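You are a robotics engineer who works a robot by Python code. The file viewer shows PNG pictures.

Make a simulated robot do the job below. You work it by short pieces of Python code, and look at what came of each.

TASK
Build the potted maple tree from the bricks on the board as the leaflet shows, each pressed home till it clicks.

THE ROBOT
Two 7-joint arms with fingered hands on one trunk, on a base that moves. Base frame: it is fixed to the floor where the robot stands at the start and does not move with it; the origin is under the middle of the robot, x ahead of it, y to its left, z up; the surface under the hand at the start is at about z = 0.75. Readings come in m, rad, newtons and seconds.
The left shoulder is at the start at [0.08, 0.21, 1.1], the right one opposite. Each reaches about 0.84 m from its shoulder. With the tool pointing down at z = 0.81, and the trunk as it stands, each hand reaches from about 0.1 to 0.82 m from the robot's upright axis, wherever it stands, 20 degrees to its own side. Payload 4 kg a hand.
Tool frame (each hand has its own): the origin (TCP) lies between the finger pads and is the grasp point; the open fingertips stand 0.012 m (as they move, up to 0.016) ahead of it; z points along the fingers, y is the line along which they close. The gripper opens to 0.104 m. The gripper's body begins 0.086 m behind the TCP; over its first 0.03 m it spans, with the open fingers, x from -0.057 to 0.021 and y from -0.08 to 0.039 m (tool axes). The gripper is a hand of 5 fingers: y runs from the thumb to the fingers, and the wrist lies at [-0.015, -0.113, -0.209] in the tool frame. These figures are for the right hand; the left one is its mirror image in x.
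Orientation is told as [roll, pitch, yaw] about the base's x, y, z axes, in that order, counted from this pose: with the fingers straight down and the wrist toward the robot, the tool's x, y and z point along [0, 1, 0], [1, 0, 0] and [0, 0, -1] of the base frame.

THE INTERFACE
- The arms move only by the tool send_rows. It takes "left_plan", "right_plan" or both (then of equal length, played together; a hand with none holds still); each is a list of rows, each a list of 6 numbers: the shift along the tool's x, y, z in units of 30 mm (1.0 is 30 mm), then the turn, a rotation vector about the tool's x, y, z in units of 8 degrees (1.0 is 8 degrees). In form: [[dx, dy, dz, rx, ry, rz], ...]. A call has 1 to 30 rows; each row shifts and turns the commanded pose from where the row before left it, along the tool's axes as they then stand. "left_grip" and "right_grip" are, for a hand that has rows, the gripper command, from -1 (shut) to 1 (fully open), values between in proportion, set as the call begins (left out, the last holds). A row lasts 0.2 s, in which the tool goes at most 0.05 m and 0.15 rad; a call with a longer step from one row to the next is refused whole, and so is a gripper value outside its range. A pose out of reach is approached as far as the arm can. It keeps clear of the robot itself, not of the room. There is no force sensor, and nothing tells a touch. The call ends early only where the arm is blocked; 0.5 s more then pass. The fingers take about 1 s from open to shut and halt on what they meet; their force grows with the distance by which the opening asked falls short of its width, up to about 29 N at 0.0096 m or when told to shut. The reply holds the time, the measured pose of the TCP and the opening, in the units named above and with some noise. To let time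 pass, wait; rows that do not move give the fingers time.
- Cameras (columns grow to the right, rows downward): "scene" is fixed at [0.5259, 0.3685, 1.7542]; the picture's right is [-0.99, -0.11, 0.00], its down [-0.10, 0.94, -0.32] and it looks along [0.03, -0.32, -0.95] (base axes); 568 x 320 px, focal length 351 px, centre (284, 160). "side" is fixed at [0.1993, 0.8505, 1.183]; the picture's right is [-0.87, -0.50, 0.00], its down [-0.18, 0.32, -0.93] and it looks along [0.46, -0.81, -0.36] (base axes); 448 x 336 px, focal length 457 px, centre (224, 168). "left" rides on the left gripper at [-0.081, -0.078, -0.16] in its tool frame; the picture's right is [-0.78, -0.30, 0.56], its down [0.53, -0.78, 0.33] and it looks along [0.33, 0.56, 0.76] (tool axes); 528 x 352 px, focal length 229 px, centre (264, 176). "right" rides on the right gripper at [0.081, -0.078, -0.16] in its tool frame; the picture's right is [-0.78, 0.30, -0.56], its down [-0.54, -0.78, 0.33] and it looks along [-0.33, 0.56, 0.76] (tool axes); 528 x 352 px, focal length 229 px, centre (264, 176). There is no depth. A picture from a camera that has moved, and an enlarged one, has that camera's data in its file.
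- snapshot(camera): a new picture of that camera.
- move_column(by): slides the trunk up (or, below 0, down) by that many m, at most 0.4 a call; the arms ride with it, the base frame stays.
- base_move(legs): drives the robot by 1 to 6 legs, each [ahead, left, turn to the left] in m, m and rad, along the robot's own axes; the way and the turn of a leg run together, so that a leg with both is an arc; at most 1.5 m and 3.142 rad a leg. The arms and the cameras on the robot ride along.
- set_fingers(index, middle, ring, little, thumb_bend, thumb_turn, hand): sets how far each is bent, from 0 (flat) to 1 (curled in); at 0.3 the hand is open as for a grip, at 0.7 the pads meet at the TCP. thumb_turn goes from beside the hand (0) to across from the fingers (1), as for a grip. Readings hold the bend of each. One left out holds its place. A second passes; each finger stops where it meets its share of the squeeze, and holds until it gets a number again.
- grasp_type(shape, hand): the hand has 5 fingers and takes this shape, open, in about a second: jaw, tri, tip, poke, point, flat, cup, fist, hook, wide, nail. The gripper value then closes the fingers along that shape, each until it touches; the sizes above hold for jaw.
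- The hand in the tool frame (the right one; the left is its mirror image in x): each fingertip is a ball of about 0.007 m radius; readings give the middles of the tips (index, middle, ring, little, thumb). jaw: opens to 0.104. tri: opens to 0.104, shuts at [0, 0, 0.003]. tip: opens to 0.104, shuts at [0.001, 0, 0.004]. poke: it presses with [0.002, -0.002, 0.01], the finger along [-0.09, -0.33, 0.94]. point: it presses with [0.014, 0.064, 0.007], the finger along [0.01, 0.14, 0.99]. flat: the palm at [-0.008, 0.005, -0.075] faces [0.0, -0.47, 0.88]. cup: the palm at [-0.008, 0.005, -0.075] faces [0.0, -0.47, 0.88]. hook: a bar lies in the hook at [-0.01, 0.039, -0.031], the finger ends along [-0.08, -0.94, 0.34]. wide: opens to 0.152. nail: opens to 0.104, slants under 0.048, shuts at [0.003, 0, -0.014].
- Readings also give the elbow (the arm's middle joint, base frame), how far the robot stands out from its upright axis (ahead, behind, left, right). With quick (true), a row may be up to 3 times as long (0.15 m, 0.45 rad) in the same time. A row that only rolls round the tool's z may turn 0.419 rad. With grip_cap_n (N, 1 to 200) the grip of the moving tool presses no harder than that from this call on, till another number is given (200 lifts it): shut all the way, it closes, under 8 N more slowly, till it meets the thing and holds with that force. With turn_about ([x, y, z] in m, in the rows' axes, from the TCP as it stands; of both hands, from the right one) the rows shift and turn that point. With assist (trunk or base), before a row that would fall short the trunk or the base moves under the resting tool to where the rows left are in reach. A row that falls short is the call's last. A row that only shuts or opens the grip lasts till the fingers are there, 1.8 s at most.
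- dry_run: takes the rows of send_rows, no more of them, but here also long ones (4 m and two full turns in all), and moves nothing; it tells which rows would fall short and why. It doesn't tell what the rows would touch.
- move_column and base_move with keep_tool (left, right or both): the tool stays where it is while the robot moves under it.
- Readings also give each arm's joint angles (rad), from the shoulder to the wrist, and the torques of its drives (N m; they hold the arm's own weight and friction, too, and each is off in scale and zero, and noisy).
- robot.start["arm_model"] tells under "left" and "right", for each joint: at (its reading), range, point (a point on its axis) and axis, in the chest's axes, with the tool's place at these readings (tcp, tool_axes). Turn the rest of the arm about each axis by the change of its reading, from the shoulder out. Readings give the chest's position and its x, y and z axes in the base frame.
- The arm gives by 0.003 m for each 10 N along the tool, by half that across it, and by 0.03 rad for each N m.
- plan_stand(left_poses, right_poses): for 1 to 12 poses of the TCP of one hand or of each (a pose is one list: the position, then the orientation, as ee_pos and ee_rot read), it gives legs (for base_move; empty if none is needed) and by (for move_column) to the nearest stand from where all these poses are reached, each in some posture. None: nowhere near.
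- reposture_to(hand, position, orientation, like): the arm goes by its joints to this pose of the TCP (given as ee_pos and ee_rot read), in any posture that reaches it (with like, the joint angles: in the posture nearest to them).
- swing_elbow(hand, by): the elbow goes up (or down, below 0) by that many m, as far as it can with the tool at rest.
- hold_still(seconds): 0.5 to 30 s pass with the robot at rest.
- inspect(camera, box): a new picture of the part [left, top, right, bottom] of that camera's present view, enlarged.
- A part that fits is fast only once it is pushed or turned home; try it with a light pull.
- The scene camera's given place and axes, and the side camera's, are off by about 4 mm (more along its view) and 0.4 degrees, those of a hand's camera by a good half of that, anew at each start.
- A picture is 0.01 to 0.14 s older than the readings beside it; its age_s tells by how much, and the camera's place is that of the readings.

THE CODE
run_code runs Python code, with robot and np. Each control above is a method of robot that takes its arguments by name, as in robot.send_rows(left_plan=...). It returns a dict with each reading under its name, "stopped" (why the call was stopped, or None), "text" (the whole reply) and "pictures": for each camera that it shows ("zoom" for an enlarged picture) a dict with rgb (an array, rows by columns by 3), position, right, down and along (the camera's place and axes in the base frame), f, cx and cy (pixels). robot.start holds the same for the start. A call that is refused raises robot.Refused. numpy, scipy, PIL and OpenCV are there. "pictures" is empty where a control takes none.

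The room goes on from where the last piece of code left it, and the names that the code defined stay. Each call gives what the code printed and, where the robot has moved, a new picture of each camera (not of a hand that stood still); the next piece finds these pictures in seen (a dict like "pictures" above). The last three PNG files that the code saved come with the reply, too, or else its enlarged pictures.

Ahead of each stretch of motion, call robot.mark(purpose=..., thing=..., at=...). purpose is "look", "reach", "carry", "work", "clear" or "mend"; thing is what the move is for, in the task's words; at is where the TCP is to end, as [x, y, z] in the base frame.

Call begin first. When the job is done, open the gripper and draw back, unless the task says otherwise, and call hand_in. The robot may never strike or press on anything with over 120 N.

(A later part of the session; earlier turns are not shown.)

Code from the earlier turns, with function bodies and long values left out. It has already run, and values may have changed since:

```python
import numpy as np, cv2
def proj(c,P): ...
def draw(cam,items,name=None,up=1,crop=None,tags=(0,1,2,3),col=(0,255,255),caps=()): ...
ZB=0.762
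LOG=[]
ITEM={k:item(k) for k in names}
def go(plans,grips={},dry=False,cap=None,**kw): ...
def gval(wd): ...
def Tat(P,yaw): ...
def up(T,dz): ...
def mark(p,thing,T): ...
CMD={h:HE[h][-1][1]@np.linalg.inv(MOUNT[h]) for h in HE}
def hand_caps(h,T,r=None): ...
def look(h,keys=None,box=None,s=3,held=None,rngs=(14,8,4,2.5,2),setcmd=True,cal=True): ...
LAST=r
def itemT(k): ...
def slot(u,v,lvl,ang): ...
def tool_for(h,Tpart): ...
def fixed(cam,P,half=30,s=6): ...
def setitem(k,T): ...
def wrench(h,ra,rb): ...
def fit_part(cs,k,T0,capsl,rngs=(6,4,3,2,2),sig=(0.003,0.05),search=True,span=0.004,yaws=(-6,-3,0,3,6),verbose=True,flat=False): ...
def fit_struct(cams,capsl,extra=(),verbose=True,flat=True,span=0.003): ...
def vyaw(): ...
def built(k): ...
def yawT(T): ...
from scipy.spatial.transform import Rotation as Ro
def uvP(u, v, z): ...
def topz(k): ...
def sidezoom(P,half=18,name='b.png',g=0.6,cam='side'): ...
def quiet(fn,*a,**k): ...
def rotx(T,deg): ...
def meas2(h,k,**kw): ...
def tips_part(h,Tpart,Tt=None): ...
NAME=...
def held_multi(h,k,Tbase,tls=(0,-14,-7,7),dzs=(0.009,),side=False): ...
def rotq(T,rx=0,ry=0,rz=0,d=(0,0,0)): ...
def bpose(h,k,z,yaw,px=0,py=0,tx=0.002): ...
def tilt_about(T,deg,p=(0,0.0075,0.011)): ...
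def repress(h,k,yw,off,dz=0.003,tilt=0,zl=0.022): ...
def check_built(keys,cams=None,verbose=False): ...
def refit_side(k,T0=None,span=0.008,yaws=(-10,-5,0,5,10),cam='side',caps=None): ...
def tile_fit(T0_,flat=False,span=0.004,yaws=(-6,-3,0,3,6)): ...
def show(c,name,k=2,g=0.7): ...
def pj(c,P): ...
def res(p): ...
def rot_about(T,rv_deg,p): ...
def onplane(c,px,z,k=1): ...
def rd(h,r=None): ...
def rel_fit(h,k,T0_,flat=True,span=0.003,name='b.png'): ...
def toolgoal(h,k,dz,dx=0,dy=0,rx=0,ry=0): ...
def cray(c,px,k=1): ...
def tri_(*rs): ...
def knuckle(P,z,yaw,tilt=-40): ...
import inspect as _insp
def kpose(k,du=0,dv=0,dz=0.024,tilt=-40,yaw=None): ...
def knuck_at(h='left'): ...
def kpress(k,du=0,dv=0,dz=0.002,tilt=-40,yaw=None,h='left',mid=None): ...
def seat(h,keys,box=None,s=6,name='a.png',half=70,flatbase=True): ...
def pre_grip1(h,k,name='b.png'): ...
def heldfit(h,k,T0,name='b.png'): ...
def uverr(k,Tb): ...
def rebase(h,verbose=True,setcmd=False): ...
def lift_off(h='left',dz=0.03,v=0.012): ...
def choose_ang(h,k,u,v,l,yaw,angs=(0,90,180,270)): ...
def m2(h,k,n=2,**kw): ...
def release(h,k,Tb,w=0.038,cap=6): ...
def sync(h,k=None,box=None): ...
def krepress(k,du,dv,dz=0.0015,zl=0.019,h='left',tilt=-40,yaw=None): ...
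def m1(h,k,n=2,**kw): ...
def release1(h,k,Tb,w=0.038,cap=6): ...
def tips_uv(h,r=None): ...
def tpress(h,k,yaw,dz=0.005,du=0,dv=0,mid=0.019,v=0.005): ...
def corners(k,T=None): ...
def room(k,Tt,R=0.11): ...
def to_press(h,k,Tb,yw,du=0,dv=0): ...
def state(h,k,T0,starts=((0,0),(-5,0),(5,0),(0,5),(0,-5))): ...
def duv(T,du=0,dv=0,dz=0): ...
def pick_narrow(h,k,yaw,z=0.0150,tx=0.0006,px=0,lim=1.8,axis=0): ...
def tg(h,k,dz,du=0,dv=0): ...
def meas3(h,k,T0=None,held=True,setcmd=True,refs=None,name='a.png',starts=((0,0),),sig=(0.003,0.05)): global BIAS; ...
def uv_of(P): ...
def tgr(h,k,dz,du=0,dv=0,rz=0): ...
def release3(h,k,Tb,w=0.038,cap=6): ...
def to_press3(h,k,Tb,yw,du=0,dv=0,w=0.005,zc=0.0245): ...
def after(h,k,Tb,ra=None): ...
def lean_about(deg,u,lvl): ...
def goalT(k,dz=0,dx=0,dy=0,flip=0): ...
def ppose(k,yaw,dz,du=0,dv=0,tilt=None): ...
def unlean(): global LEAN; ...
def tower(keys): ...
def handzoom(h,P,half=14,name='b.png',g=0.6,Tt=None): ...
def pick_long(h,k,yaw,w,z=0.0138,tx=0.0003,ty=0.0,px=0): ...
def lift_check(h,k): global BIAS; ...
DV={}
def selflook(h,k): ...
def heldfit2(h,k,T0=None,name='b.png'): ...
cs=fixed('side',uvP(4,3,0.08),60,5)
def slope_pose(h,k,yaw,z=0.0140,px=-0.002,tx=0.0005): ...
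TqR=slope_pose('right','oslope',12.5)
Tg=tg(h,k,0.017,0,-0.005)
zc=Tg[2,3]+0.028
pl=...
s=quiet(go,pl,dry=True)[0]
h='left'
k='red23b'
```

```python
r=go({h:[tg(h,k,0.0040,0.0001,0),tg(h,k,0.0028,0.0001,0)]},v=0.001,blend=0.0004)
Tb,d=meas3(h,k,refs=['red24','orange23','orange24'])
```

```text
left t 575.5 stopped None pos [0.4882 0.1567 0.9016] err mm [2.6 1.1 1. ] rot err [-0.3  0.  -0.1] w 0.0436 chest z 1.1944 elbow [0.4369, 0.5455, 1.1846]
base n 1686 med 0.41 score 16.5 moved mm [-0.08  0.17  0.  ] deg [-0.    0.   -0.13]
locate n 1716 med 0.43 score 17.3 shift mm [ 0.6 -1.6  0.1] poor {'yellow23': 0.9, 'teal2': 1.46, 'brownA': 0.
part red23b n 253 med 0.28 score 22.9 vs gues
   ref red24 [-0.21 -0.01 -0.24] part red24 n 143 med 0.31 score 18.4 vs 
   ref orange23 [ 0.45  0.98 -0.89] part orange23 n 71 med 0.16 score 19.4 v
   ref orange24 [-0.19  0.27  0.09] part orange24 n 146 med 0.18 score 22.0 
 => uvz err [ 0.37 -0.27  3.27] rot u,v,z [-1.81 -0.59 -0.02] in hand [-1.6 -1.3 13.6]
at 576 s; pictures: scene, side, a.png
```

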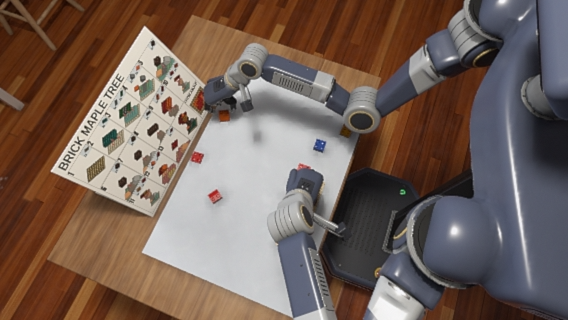

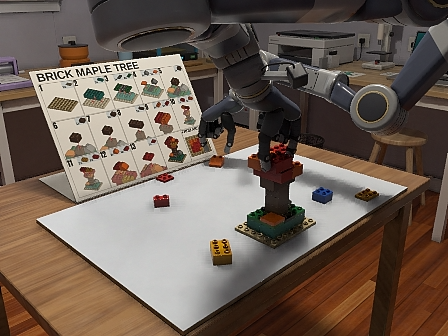

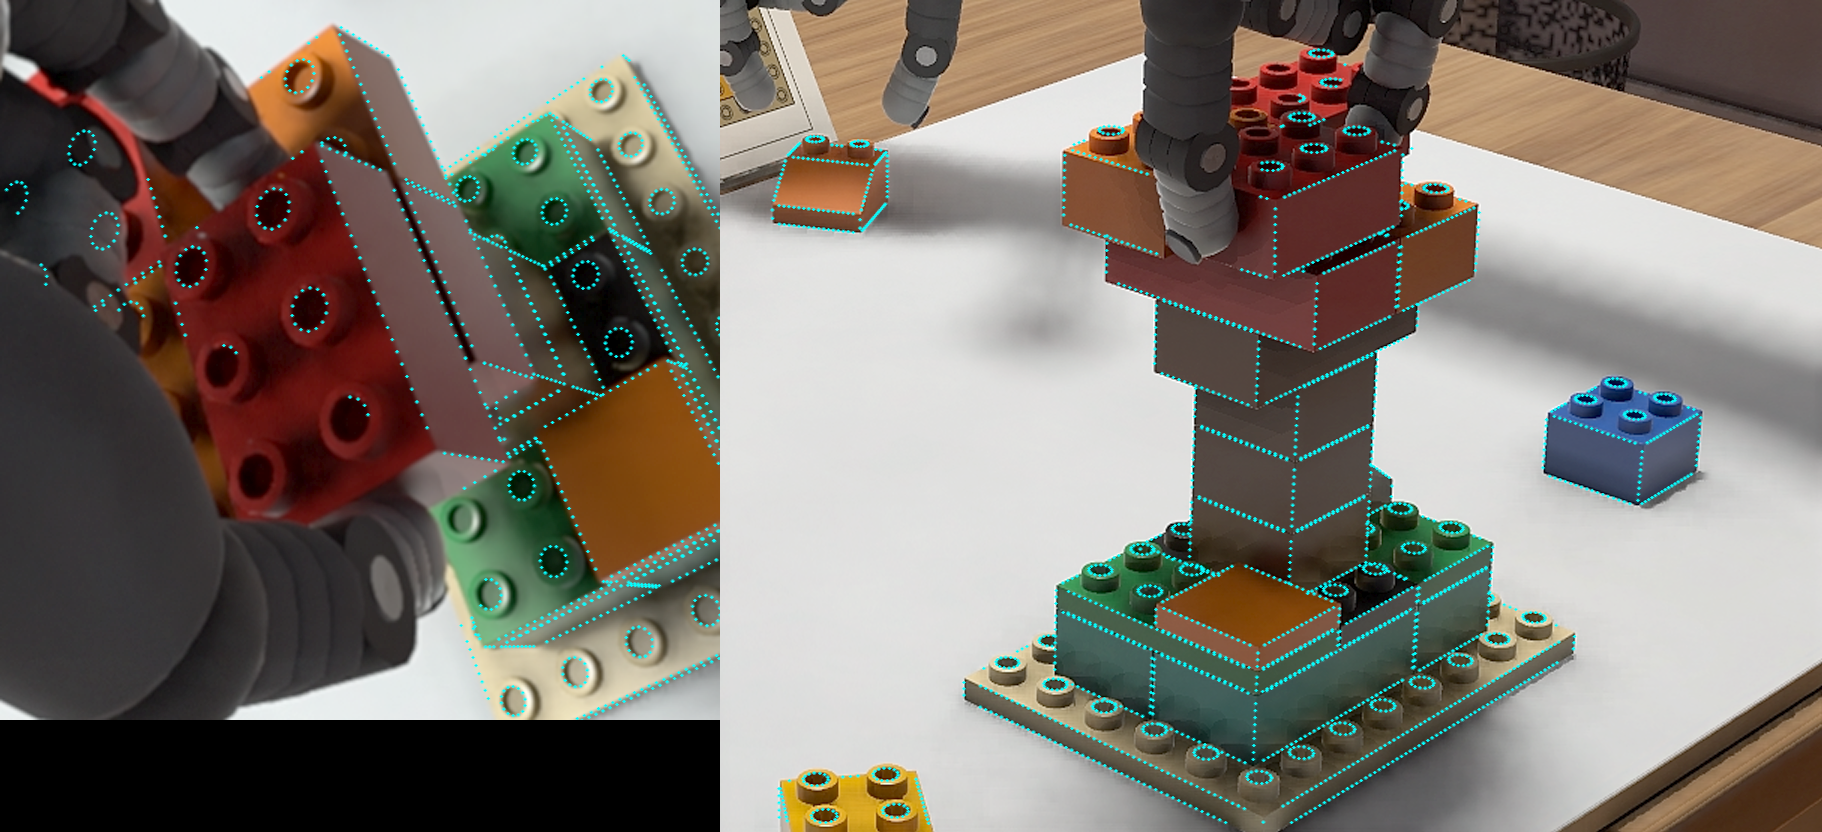

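```python
mark('clear',NAME[k],up(CMD[h],0.024))
r=go({h:[up(CMD[h],0.0008)]},grips={h:gval(0.055)},cap=6,n=2)
print(r[h+'_gripper_width'])
(Tb,d),s_=quiet(meas3,h,k,T0=Tb,held=False,refs=['red24','orange23','orange24']); print(s_.strip())
print(tips_part(h,Tb)[[0,4]].round(1).tolist())
```

```text
left t 577.0 stopped None pos [0.487  0.157  0.9016] err mm [ 1.2  1.5 -0.2] rot err [-0.  0.  0.] w 0.0548 chest z 1.1944 elbow [0.4368, 0.5444, 1.1853]
0.0548
base n 1684 med 0.41 score 16.4 moved mm [0. 0. 0.] deg [-0.    0.    0.02]
locate n 1689 med 0.42 score 17.3 shift mm [-0.7 -1.   0.5] poor {'yellow23': 0.95, 'teal2': 1.56, 'orange24':
part red23b n 283 med 0.32 score 22.5 vs gues
   ref red24 [-0.18 -0.   -0.22] part red24 n 143 med 0.28 score 18.5 vs 
   ref orange23 [-0.01  0.44 -0.65] part orange23 n 49 med 0.13 score 13.3 v
   ref orange24 [-0.14  0.26  0.07] part orange24 n 145 med 0.21 score 22.2 
 => uvz err [ 0.39 -0.23  3.25] rot u,v,z [-1.76 -0.72 -0.07] in hand [-1.8 -0.8 12.3]
[[-34.8, -1.5, 7.6], [33.4, -0.9, 10.5]]
at 577 s; pictures: scene, left, side, a.png
```

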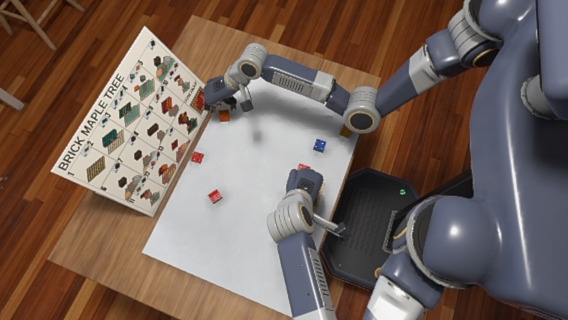

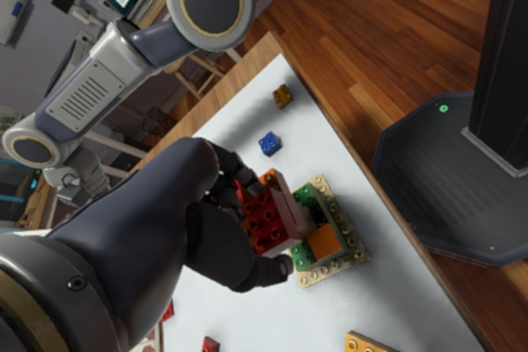

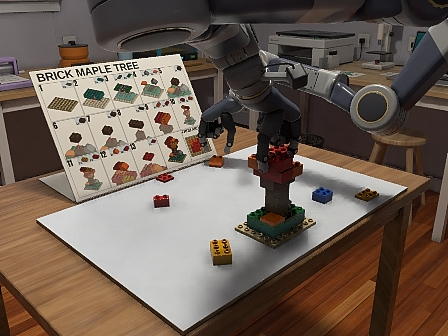

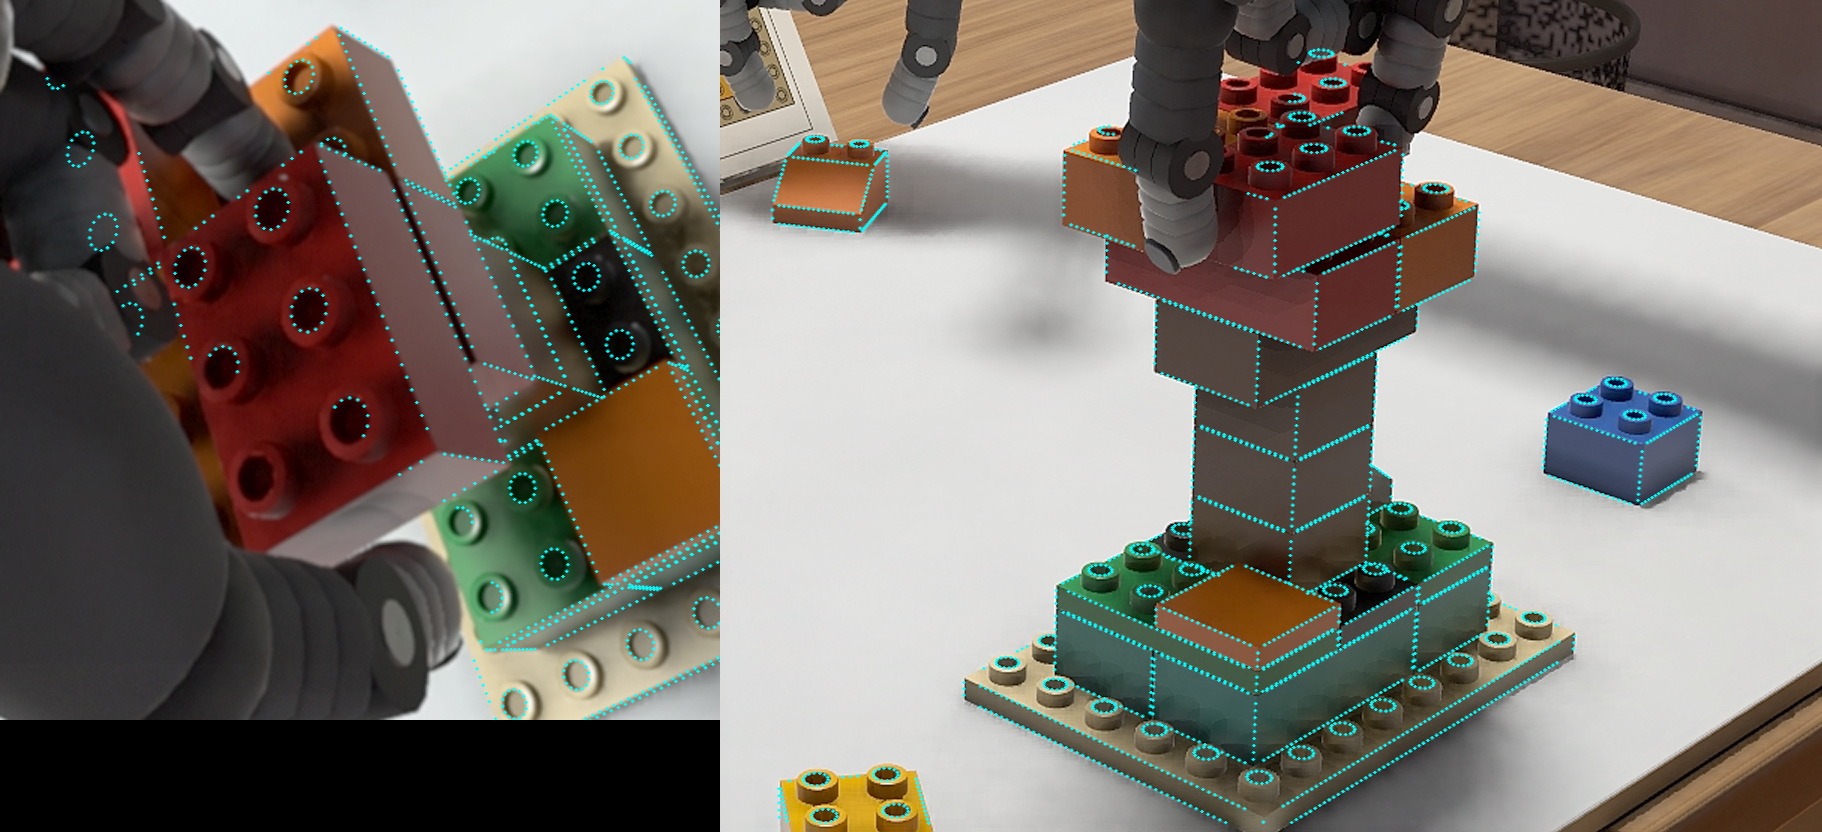

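```python
yw=vyaw()-90; print(yw)
Tb=to_press3(h,k,Tb,yw,du=0.5,dv=0,w=0.006)
```

```text
-104.81703544855601
left t 578.5 stopped None pos [0.4837 0.1519 0.9297] err mm [0.5 2.3 1.7] rot err [-0.1 -0.2  0.1] w 0.0548 chest z 1.1991 elbow [0.4318, 0.5475, 1.192]
left t 580.0 stopped None pos [0.4837 0.1519 0.9296] err mm [0.5 2.3 1.6] rot err [-0.1 -0.2  0.1] w 0.0048 chest z 1.199 elbow [0.4323, 0.5481, 1.1889]
[[-0.0011, 0.0095, 0.0038], [0.0083, -0.0028, -0.0474], [0.0001, -0.0113, 0.0039]] [0.67, 0.93, 0.95, 0.96, 0.68, 1.0] [0.44, 7.6, 2.06, 1.84, 0.42, 0.63, 0.05]
 => uvz err [ 0.42 -0.08  3.01] rot u,v,z [-1.76 -0.28  0.06] in hand [ 0.9 -9.7 40.9]
[[3.62, 1.86, 168.95], [2.32, 1.93, 168.03]] 147.2
at 580 s; pictures: scene, left, side, a.png
```

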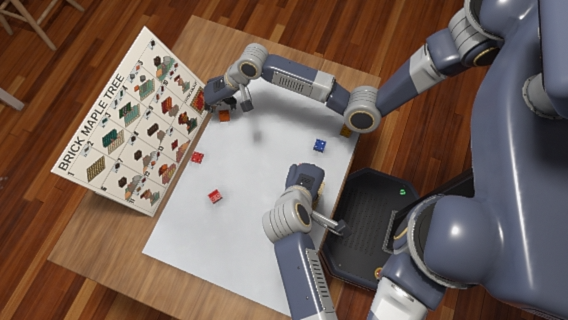

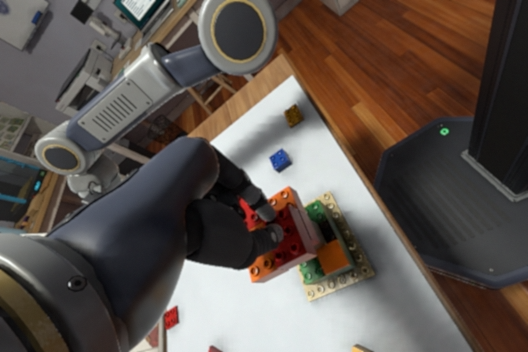

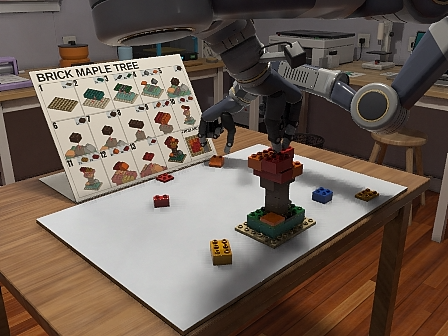

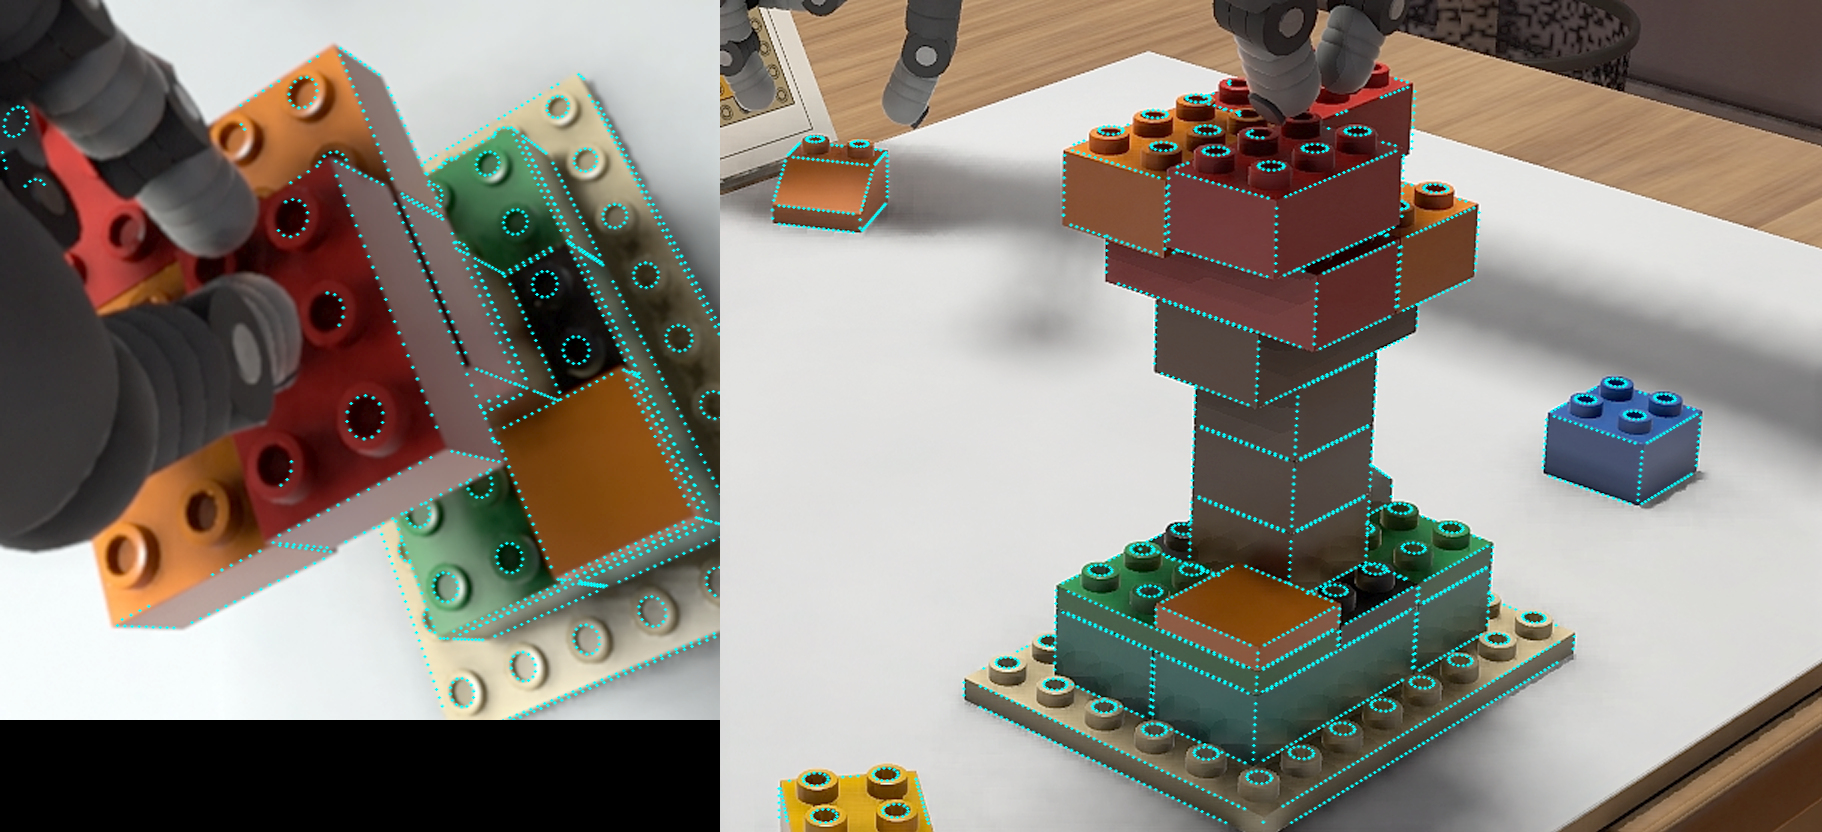

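```python
ra=LAST
r=go({h:[ppose(k,yw,0.020,0.5,0),ppose(k,yw,0.0058,0.5,0)]},v=0.003,blend=0.002)
print(wrench(h,ra,r))
Tb,d=after(h,k,Tb); tower(['brownA','brownC','brown24','red24'])
```

```text
left t 582.3 stopped None pos [0.4847 0.1517 0.9155] err mm [1.5 2.  6.2] rot err [-0.3  0.  -0.1] w 0.009 chest z 1.1984 elbow [0.4361, 0.5507, 1.1781]
(array([ -2.2322,   0.3643, -13.1266]), array([ 0.08, -0.63,  0.16, -0.51,  0.06, -0.03,  0.02]))
base n 1712 med 0.39 score 16.2 moved mm [-0.02  0.01 -0.  ] deg [-0.    0.   -0.02]
locate n 1562 med 0.4 score 17.2 shift mm [ 0.  -1.4  0.5] poor {'teal2': 1.39, 'red24': 1.21, 'red23a': 0.94,
part red23b n 257 med 0.32 score 18.7 vs gues
   ref red24 [-0.6  -0.44 -0.09] part red24 n 137 med 0.17 score 12.4 vs 
   ref orange24 [-0.19  0.07  0.18] part orange24 n 152 med 0.21 score 22.6 
   ref red23a [-0.11  0.61  0.01] part red23a n 33 med 0.3 score 16.4 vs g
   ref orange23 [-0.09  0.42 -0.5 ] part orange23 n 163 med 0.15 score 23.0 
 => uvz err [ 0.27 -0.17 -0.33] rot u,v,z [-0.56 -0.19  0.5 ] in hand [ 0.2 -9.8 30.1]
corners [([1.02, 0.99], -0.2), ([1.0, 2.99], -0.6), ([4.0, 3.02], -0.4), ([4.02, 1.02], -0.1)]
tips [[3.65, 1.93, 153.94], [2.32, 2.01, 155.82]] top 147.2
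brownA [-0.29 -0.49  0.32] [-0.49  0.51 -0.17] part brownA n 73 med 0.26 score 14.5 vs gues
brownC [-0.03  0.05 -0.09] [ 0.07 -0.02  0.12] part brownC n 71 med 0.16 score 11.8 vs gues
brown24 [-0.56 -0.31  0.06] [-0.74  0.13  0.36] part brown24 n 86 med 0.31 score 15.3 vs gue
red24 [ 0.32 -0.55 -0.34] [-0.7  -1.15 -0.78] part red24 n 82 med 0.18 score 16.2 vs guess
at 582 s; pictures: scene, left, side, a.png, c.png
```

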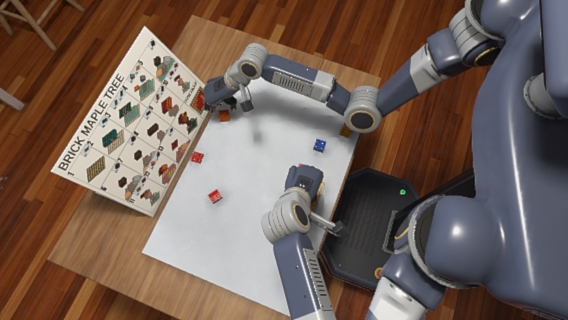

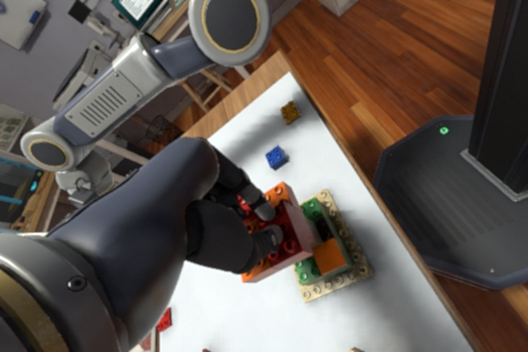

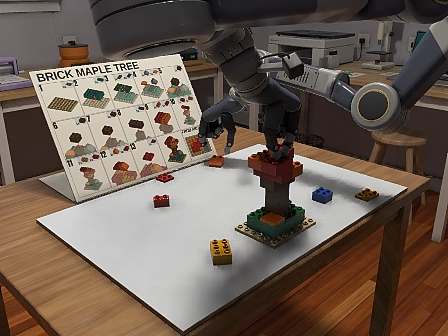

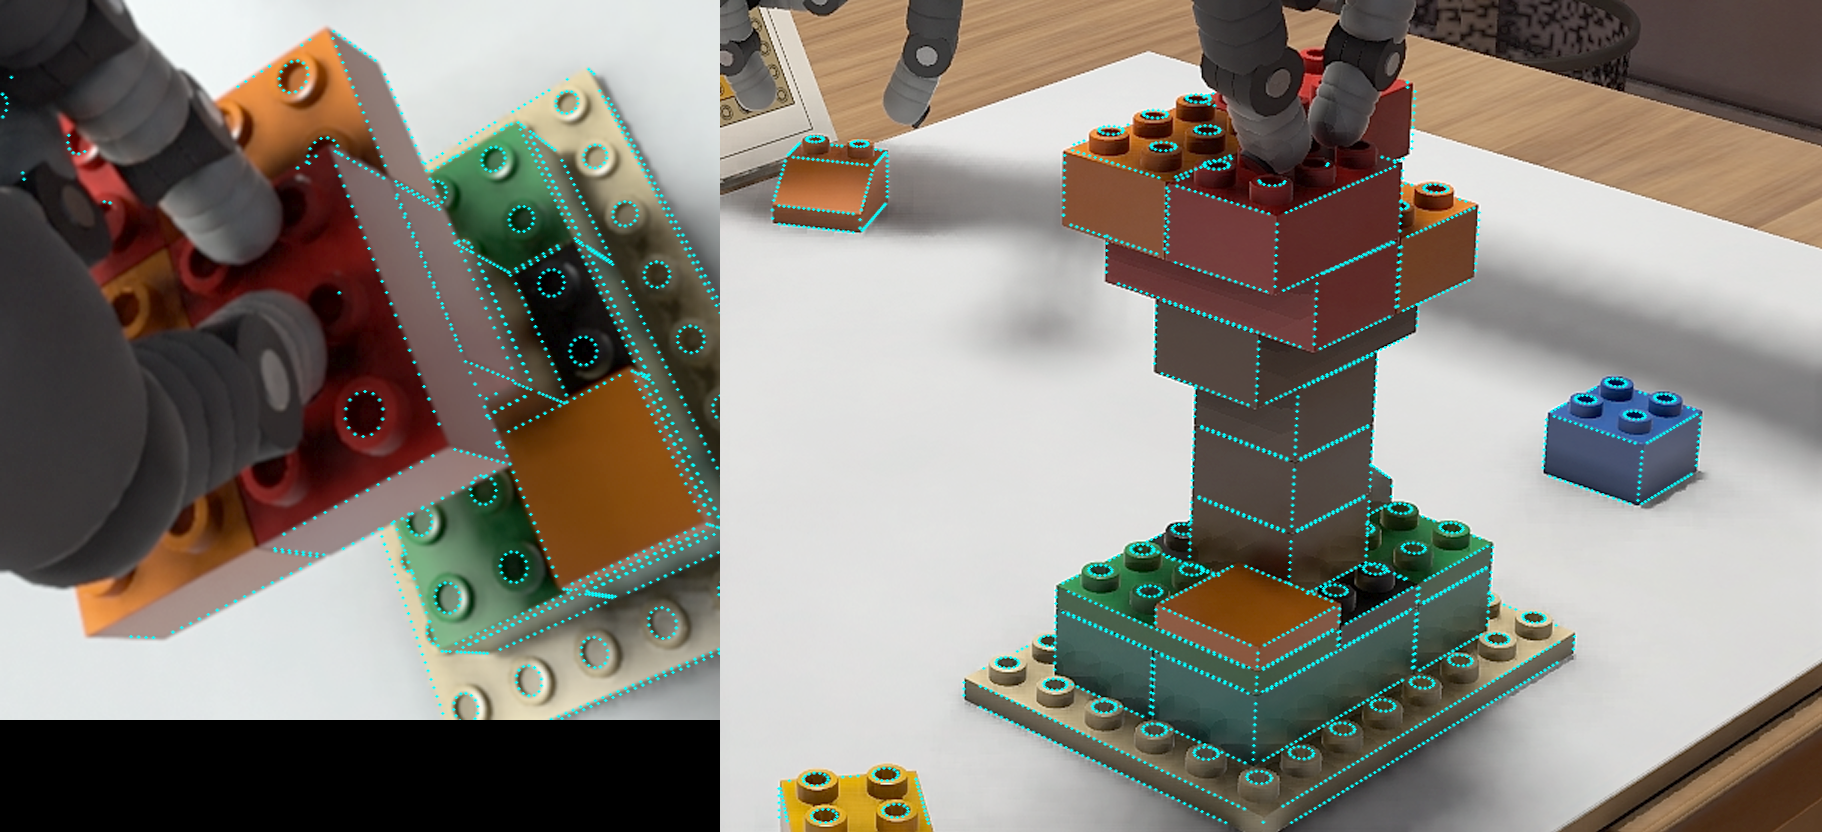

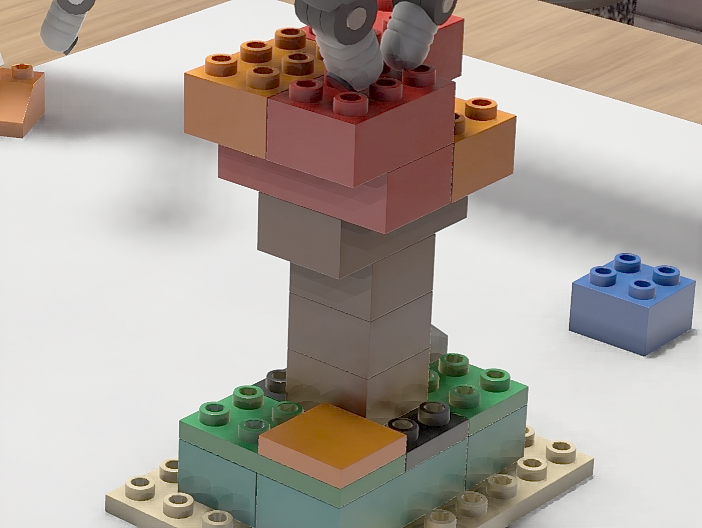

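```python
built('red23b')
k='yellow23'; h='left'
print(itemT(k)[:3,3],yawT(itemT(k)))
cs=fixed('side',itemT(k)[:3,3]+np.array([0,0,0.01]),30,6)
T=fit_part([cs],k,itemT(k),[[]],flat=True,yaws=(-3,0,3),span=0.003)
print(T[:3,3],yawT(T))
yk=yawT(itemT(k))-270
Tq=bpose(h,k,ZB+0.0185,yk,tx=0.0006)
A1=up(CMD[h],0.012);A2=up(CMD[h],0.032)
Hv=up(Tq,0.032)
M1=Tat([0.520,0.240,0.945],-132)
M2=Tat([Tq[0,3],Tq[1,3],0.88],yk)
print(yk,Tq[:3,3],CMD[h][:3,3])
r=go({h:[A1,A2,M1,M2,Hv]},dry=True,v=0.025)
print(r['text'] if isinstance(r,dict) else r)
room(k,Tq,R=0.15)
print(NAME[k])
```

```text
[0.5327 0.273  0.7563] 127.49469259672813
 part yellow23 n 216 med 0.15 score 22.5 vs guess mm [-0.15 -0.46  0.  ] deg [ 0.   -0.    0.05] sd/px [0.04 0.05 0.  ]
[0.5326 0.2725 0.7563] 127.54887884080884
-142.50530740327187 [0.533  0.2724 0.7748] [0.4833 0.1497 0.9093]
13 rows; every row is in reach
left fingertips at the last pose, as now bent (base frame): [[0.523, 0.27, 0.806], [0.54, 0.271, 0.857], [0.553, 0.26, 0.865], [0.56, 0.252, 0.872], [0.541, 0.282, 0.808]]
every row is in reach
left fingertips at the last pose, as now bent (base frame): [[0.523, 0.27, 0.806], [0.54, 0.271, 0.857], [0.553, 0.26, 0.865], [0.56, 0.252, 0.872], [0.541, 0.282, 0.808]]
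base [[13.0, 96.0], [88.0, 37.0], [167.0, 138.0], [91.0, 197.0]]
yellow 2x3 brick
at 582 s; pictures: scene, side, 7031_zoom.png
```

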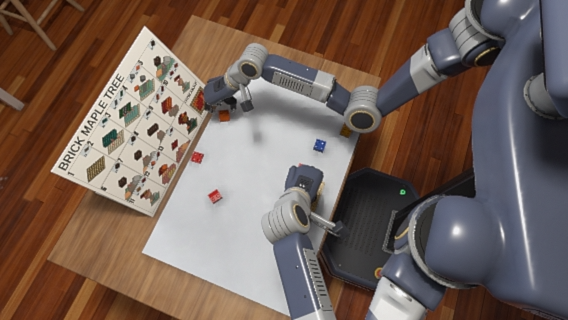

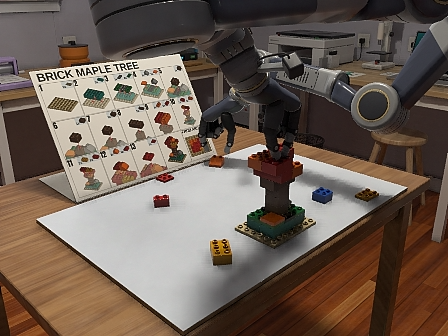

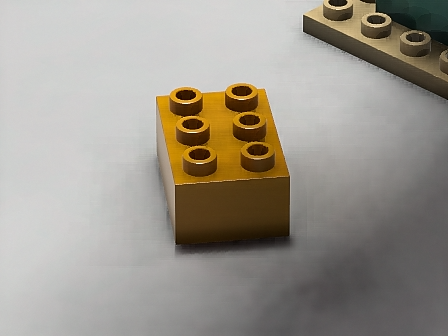

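```python
setitem(k,T)
Tq=bpose(h,k,ZB+0.0185,yk,tx=0.0006); Hv=up(Tq,0.032)
mark('clear',NAME['red23b'],A2)
r=go({h:[A1,A2]},v=0.012,blend=0.002)
mark('reach',NAME[k],Tq)
r=go({h:[M1,M2,Hv]},grips={h:gval(0.039)},v=0.022)
T=pre_grip1(h,k)
```

```text
left t 583.8 stopped None pos [0.4866 0.1532 0.9431] err mm [3.4 3.5 1.8] rot err [-0.2 -0.  -0. ] w 0.0058 chest z 1.1969 elbow [0.4316, 0.5496, 1.1937]
left t 586.9 stopped None pos [0.535  0.2727 0.8058] err mm [ 2.2  0.8 -1. ] rot err [-0.3  0.1  0.2] w 0.0375 chest z 1.1964 elbow [0.4348, 0.5376, 1.1191]
Traceback (most recent call last):
  File "code310", line 7, in <module>
    T=pre_grip1(h,k)
  File "code219", line 4, in pre_grip1
    cf=look(h,keys=[j for j in ITEM if j!=k and j!='base' and j not in BUILT]);caps=hand_caps(h,CMD[h])
  File "code16", line 20, in look
    cf=locate(withT(c,T),keys or [k for k in ITEM if k!=held],caps=caps,extra=extra,rngs=rngs)
ValueError: need at least one array to concatenate
at 587 s; pictures: scene, left, side, 7046_zoom.png, 7047_zoom.png, 7048_zoom.png
```

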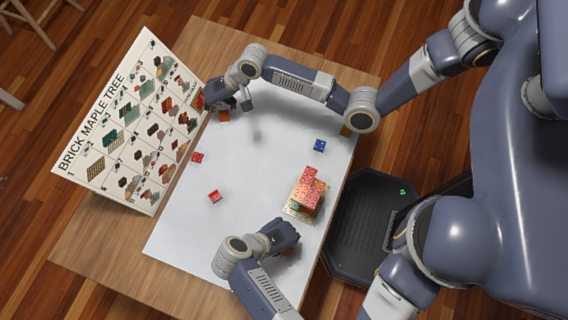

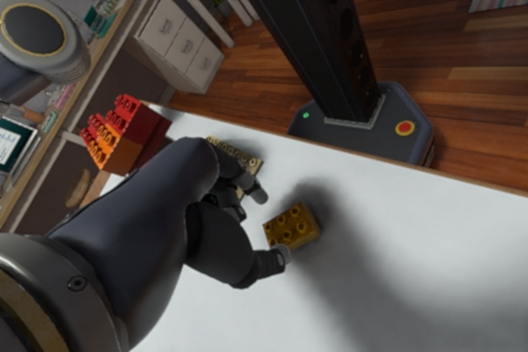

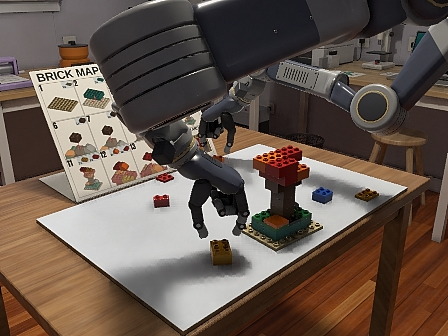

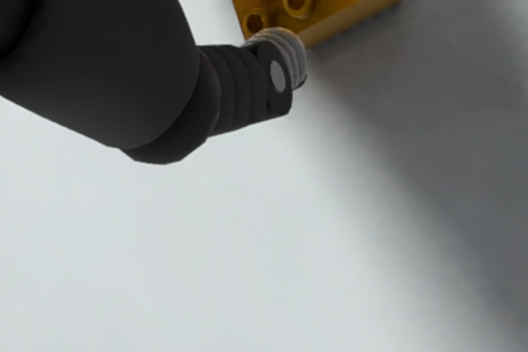

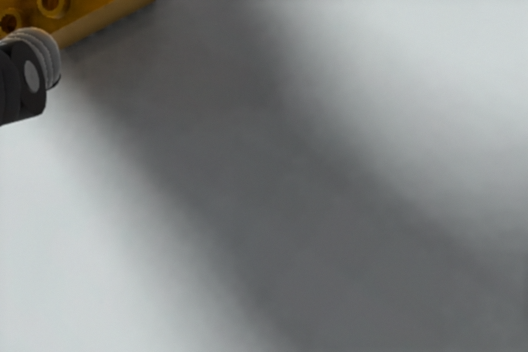

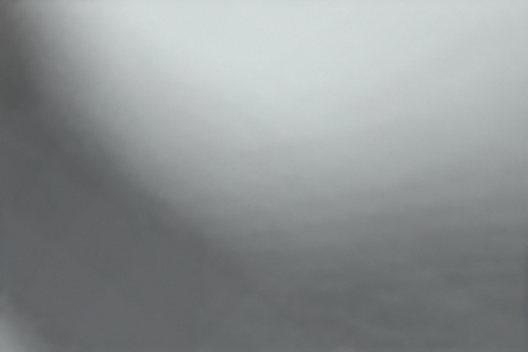

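```python
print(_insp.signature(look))
C0=CMD[h].copy()
cf=look(h,keys=list(ITEM),cal=False)
print((CMD[h][:3,3]-C0[:3,3])*1e3)
DV[h]=CMD[h]@np.linalg.inv(rd(h,LAST))
caps=hand_caps(h,CMD[h])
T=fit_part([cf],k,itemT(k),[caps],flat=True,yaws=(-3,0,3),span=0.003)
print(tips_part(h,T)[[0,4]].round(1).tolist(),tips_part(h,itemT(k))[[0,4]].round(1).tolist())
c=proj(cf,T[:3,3]); draw(cf,[ITEM[j] for j in ITEM],caps=caps,up=0.6,name='b.png')
sidezoom(uvP(4,3,0.08),half=58,name='c.png',g=0.5)
```

```text
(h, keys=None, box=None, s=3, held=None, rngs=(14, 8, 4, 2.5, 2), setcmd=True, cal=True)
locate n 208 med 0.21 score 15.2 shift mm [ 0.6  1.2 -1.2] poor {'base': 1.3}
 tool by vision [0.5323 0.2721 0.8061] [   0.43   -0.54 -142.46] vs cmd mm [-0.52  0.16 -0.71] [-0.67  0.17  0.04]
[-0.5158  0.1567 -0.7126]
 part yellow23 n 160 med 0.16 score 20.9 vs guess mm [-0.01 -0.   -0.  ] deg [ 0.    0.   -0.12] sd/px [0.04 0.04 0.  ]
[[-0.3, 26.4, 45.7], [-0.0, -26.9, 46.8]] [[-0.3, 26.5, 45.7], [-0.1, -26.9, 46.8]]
at 587 s; pictures: b.png, c.png
```

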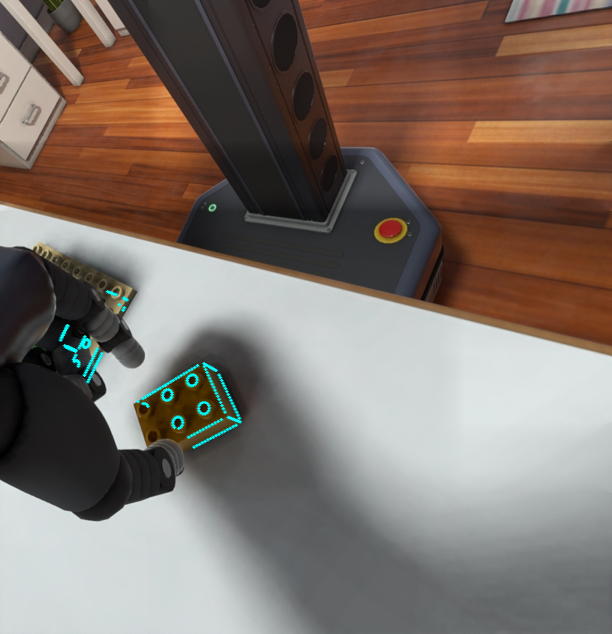

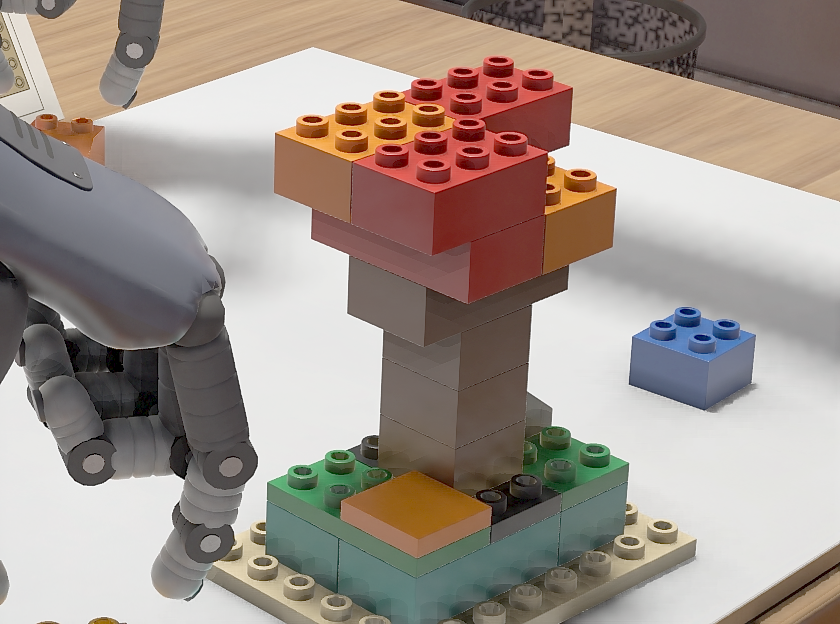

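```python
Tq=bpose(h,k,ZB+0.0185,yk,tx=0.0006)
r=go({h:[up(Tq,0.018),Tq]},v=0.012)
tp_=selflook(h,k)
```

```text
left t 588.3 stopped None pos [0.5346 0.2733 0.776 ] err mm [1.8 1.4 1.2] rot err [ 0.7 -0.2  0.1] w 0.0375 chest z 1.1971 elbow [0.4383, 0.5316, 1.1082]
locate n 126 med 0.13 score 19.5 shift mm [ 1.1  0.9 -0.6] poor {}
 tool by vision [0.5329 0.2726 0.7755] [  -0.08    0.39 -142.38] vs cmd mm [0.07 0.72 0.74] [ 0.3  -0.26  0.12]
left [[-0.2, 25.6, 14.8], [0.1, -27.7, 16.7]]
at 588 s; pictures: scene, left, side, 7085_zoom.png, 7086_zoom.png, 7087_zoom.png
```

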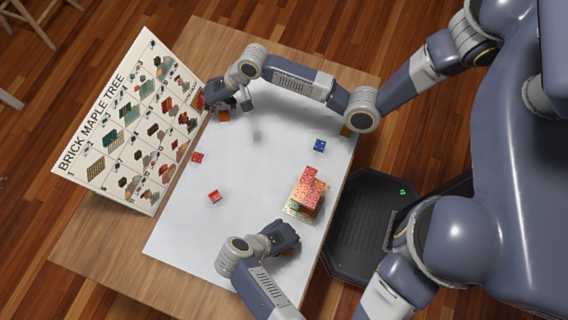

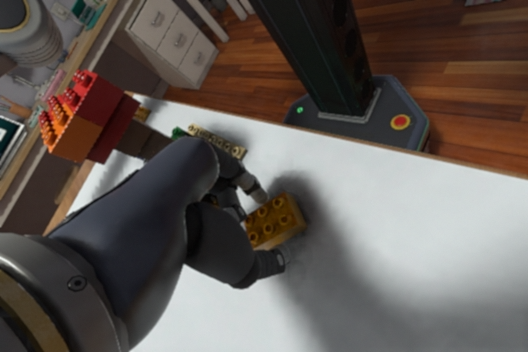

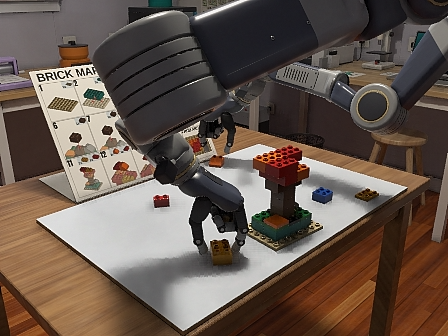

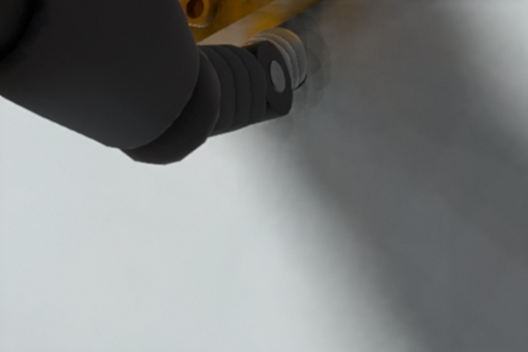

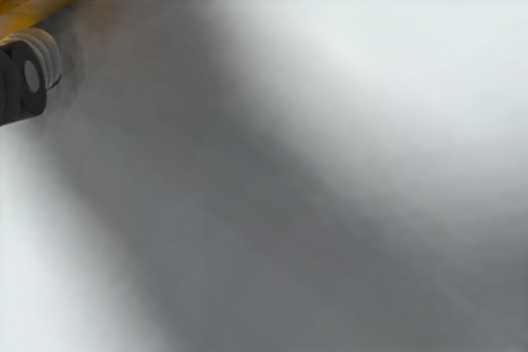

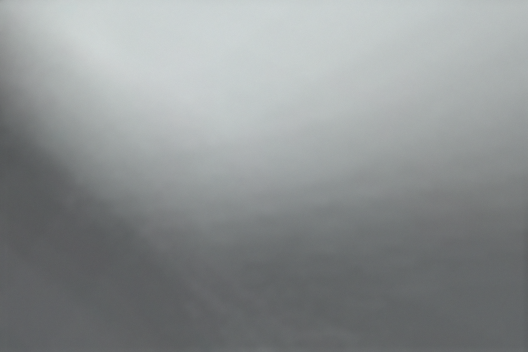

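```python
print(np.array(LAST['left_fingertips'])[[0,4]])
last=None
for r_ in LOG[-260:]:
    try:
        for hh in ['left','right']:
            w_=r_[hh+'_gripper_width']
            if 0.026<w_<0.031:
                f=np.array(r_[hh+'_fingertips'])[[0,4]]*1e3
                s=(hh,round(w_*1e3,1),f.round(0).tolist())
                if s!=last: print(round(r_['time'],1) if 'time' in r_ else '',hh,round(w_*1e3,1),f.round(1).tolist())
                last=s
    except Exception as e: pass
```

```text
[[ 0.0001  0.0259  0.0043]
 [-0.0001 -0.0274  0.0027]]
 left 28.0 [[-2.5, 21.7, -14.8], [-3.3, -19.7, -15.7]]
 left 27.2 [[-1.4, 20.1, -13.3], [-2.7, -21.3, -14.7]]
 left 27.3 [[-1.4, 20.1, -13.3], [-2.7, -21.3, -14.7]]
 right 29.5 [[1.7, 20.0, -15.5], [1.6, -21.7, -16.5]]
 right 28.4 [[1.7, 20.0, -15.5], [2.3, -20.3, -16.1]]
 right 29.0 [[2.1, 21.9, -14.1], [1.8, -21.8, -14.2]]
 left 30.9 [[-2.1, 21.8, -13.8], [-2.1, -23.6, -14.8]]
 left 30.5 [[-1.3, 21.3, -14.0], [-1.8, -22.3, -14.6]]
 left 28.8 [[-2.0, 21.5, -15.1], [-2.4, -20.6, -15.8]]
 left 28.3 [[-1.8, 20.7, -14.7], [-2.4, -20.6, -15.8]]
 left 29.7 [[-2.6, 21.3, -14.0], [-2.6, -20.4, -16.2]]
 left 27.2 [[-2.6, 20.8, -15.4], [-2.1, -19.6, -15.6]]
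 right 27.2 [[0.2, 21.3, 3.9], [0.0, -21.4, 3.3]]
 right 27.3 [[0.2, 21.3, 3.9], [0.0, -21.4, 3.3]]
 right 26.9 [[0.2, 21.3, 3.9], [-0.7, -21.2, 3.1]]
 right 27.3 [[0.2, 21.3, 3.9], [-0.7, -21.2, 3.1]]
 right 28.2 [[-0.2, 19.8, 3.5], [0.3, -21.3, 3.6]]
 right 29.8 [[-0.5, 21.0, 4.2], [0.3, -21.3, 3.6]]
 right 29.9 [[-0.5, 21.0, 4.2], [0.3, -21.3, 3.6]]
 right 30.9 [[0.5, 19.6, 3.0], [-0.8, -21.9, 2.3]]
 right 28.1 [[1.0, 20.7, 3.4], [-0.8, -21.9, 2.3]]
 right 27.0 [[-0.4, 20.3, 4.5], [1.3, -22.5, 2.7]]
 right 27.9 [[-0.1, 20.6, 4.2], [0.0, -20.7, 3.0]]
 right 27.9 [[-0.2, 20.5, 4.1], [-0.1, -21.8, 3.1]]
 right 29.8 [[0.1, 20.4, 4.5], [-0.8, -22.2, 1.9]]
 right 28.1 [[1.0, 20.0, 4.1], [0.4, -22.2, 2.9]]
 right 28.1 [[-0.2, 20.8, 4.6], [0.4, -22.2, 2.9]]
 right 28.2 [[0.0, 20.6, 4.1], [-0.2, -21.6, 3.4]]
 right 28.1 [[0.0, 20.6, 4.1], [-0.6, -21.0, 2.9]]
 right 29.1 [[0.0, 20.6, 4.1], [-0.6, -21.0, 2.8]]
 right 29.3 [[0.0, 20.6, 4.1], [-0.6, -21.0, 2.8]]
 right 28.6 [[0.0, 22.5, 3.8], [-0.1, -20.6, 3.1]]
 right 26.9 [[0.0, 22.5, 3.8], [-0.1, -20.6, 3.1]]
at 588 s; pictures: none, as the robot has not moved
```

```python
T0=itemT(k).copy()
Tq2=bpose(h,k,ZB+0.0187,yk,tx=0.0006)
r=go({h:[Tq2]},grips={h:gval(0.025)},cap=6,n=2)
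print(r['left_gripper_width'],np.array(r['left_fingertips'])[[0,4]])
Tb=heldfit2(h,k,T0)
```

```text
left t 589.1 stopped None pos [0.5354 0.273  0.7756] err mm [2.6 1.1 0.6] rot err [ 0.2  0.3 -0.2] w 0.0306 chest z 1.1971 elbow [0.4381, 0.5271, 1.1062]
0.0306 [[ 0.0006  0.0197  0.0029]
 [ 0.     -0.0231  0.0032]]
 part yellow23 n 117 med 0.19 score 20.7 vs guess mm [2.14 1.75 1.42] deg [-0.89  1.29 -0.35] sd/px [0.07 0.19 0.33]
 in hand [-0.9 -2.1 17.4] z-ZB 1.4 tilt [1.3 0.9] tips [[-1.5, 22.1, 14.0], [-0.8, -20.7, 14.7]]
at 589 s; pictures: scene, left, side, b.png
```

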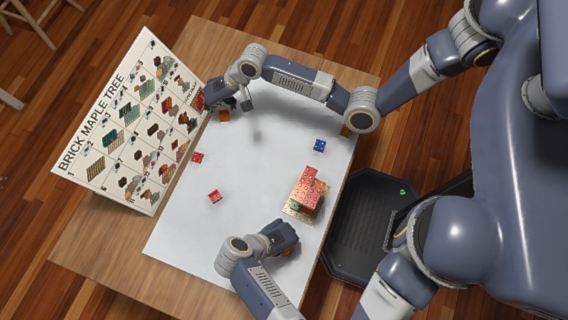

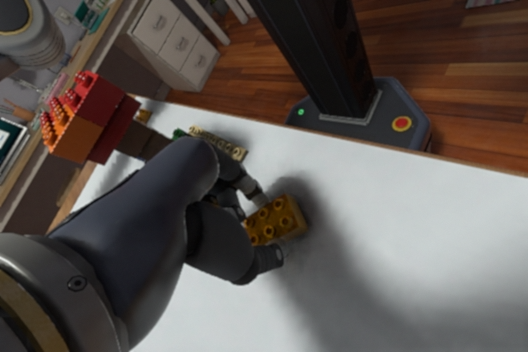

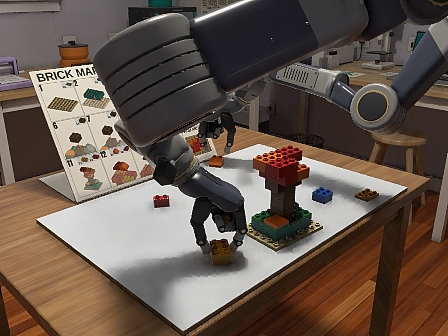

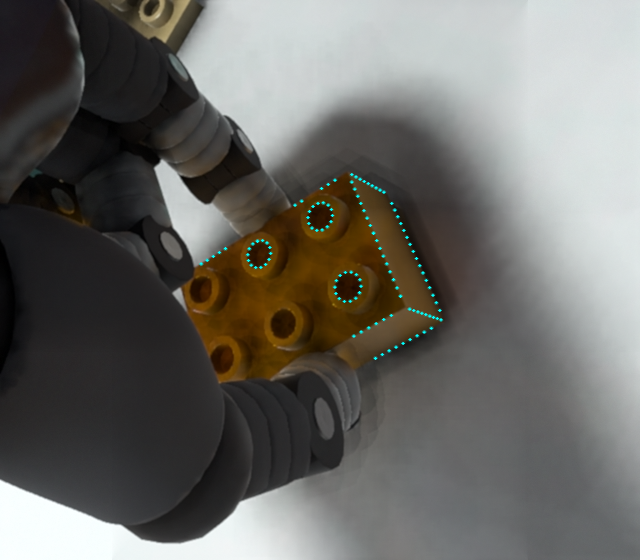

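```python
choose_ang(h,k,5.5,2,20,-194.5,(0,180))
BIAS=np.zeros(3)
def tiltT(k,th,z0,du=0,dv=0,rz=0):
    B=slot(0,0,0,0); T=goalT(k).copy()
    Pf=T[:3,3]-B[:3,1]*0.016
    R_=Ro.from_rotvec(B[:3,2]*np.radians(rz)).as_matrix()@Ro.from_rotvec(B[:3,0]*np.radians(th)).as_matrix()
    Q=np.eye(4);Q[:3,:3]=R_;Q[:3,3]=Pf-R_@Pf
    T=Q@T
    T[:3,3]+=B[:3,0]*(du+BIAS[0]*1e-3)+B[:3,1]*(dv+BIAS[1]*1e-3)+B[:3,2]*(z0+BIAS[2]*1e-3)
    return T
def tgt(h,k,th,z0,du=0,dv=0,rz=0): return tool_for(h,tiltT(k,th,z0,du,dv,rz))
mark('carry',NAME[k],tgt(h,k,19,0.003))
r=go({h:[up(CMD[h],0.010),up(CMD[h],0.03)]},v=0.009)
print(r[h+'_gripper_width'],r[h+'_fingertips'][0],r[h+'_fingertips'][4])
Tb=heldfit2(h,k)
cs=fixed('side',Tb[:3,3]+np.array([0,0,0.01]),30,6)
T=fit_part([cs],k,Tb,[hand_caps(h,CMD[h])],span=0.002,yaws=(-3,0,3))
print(tips_part(h,T)[[0,4]].round(1).tolist())
```

```text
ang 180 tool yaw 165.3
left t 590.4 stopped None pos [0.5341 0.2739 0.805 ] err mm [ 0.5  1.6 -0.1] rot err [0.4 0.1 0. ] w 0.0289 chest z 1.1971 elbow [0.4381, 0.5354, 1.1189]
0.0289 [-0.001, 0.0198, 0.0039] [-0.0001, -0.0217, 0.0032]
 part yellow23 n 112 med 0.15 score 20.1 vs guess mm [-0.12  0.   -0.21] deg [ 0.73 -1.06 -0.14] sd/px [0.07 0.22 0.37]
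 in hand [-1.  -2.  17.6] z-ZB 30.6 tilt [0.2 0.2] tips [[-0.1, 21.8, 13.7], [-0.8, -19.7, 14.4]]
 part yellow23 n 156 med 0.24 score 23.9 vs guess mm [-0.81  0.71  1.39] deg [0.38 0.14 0.11] sd/px [0.57 0.98 0.64]
[[-1.0, 21.6, 12.4], [-1.8, -19.9, 13.0]]
at 590 s; pictures: scene, left, side, b.png
```

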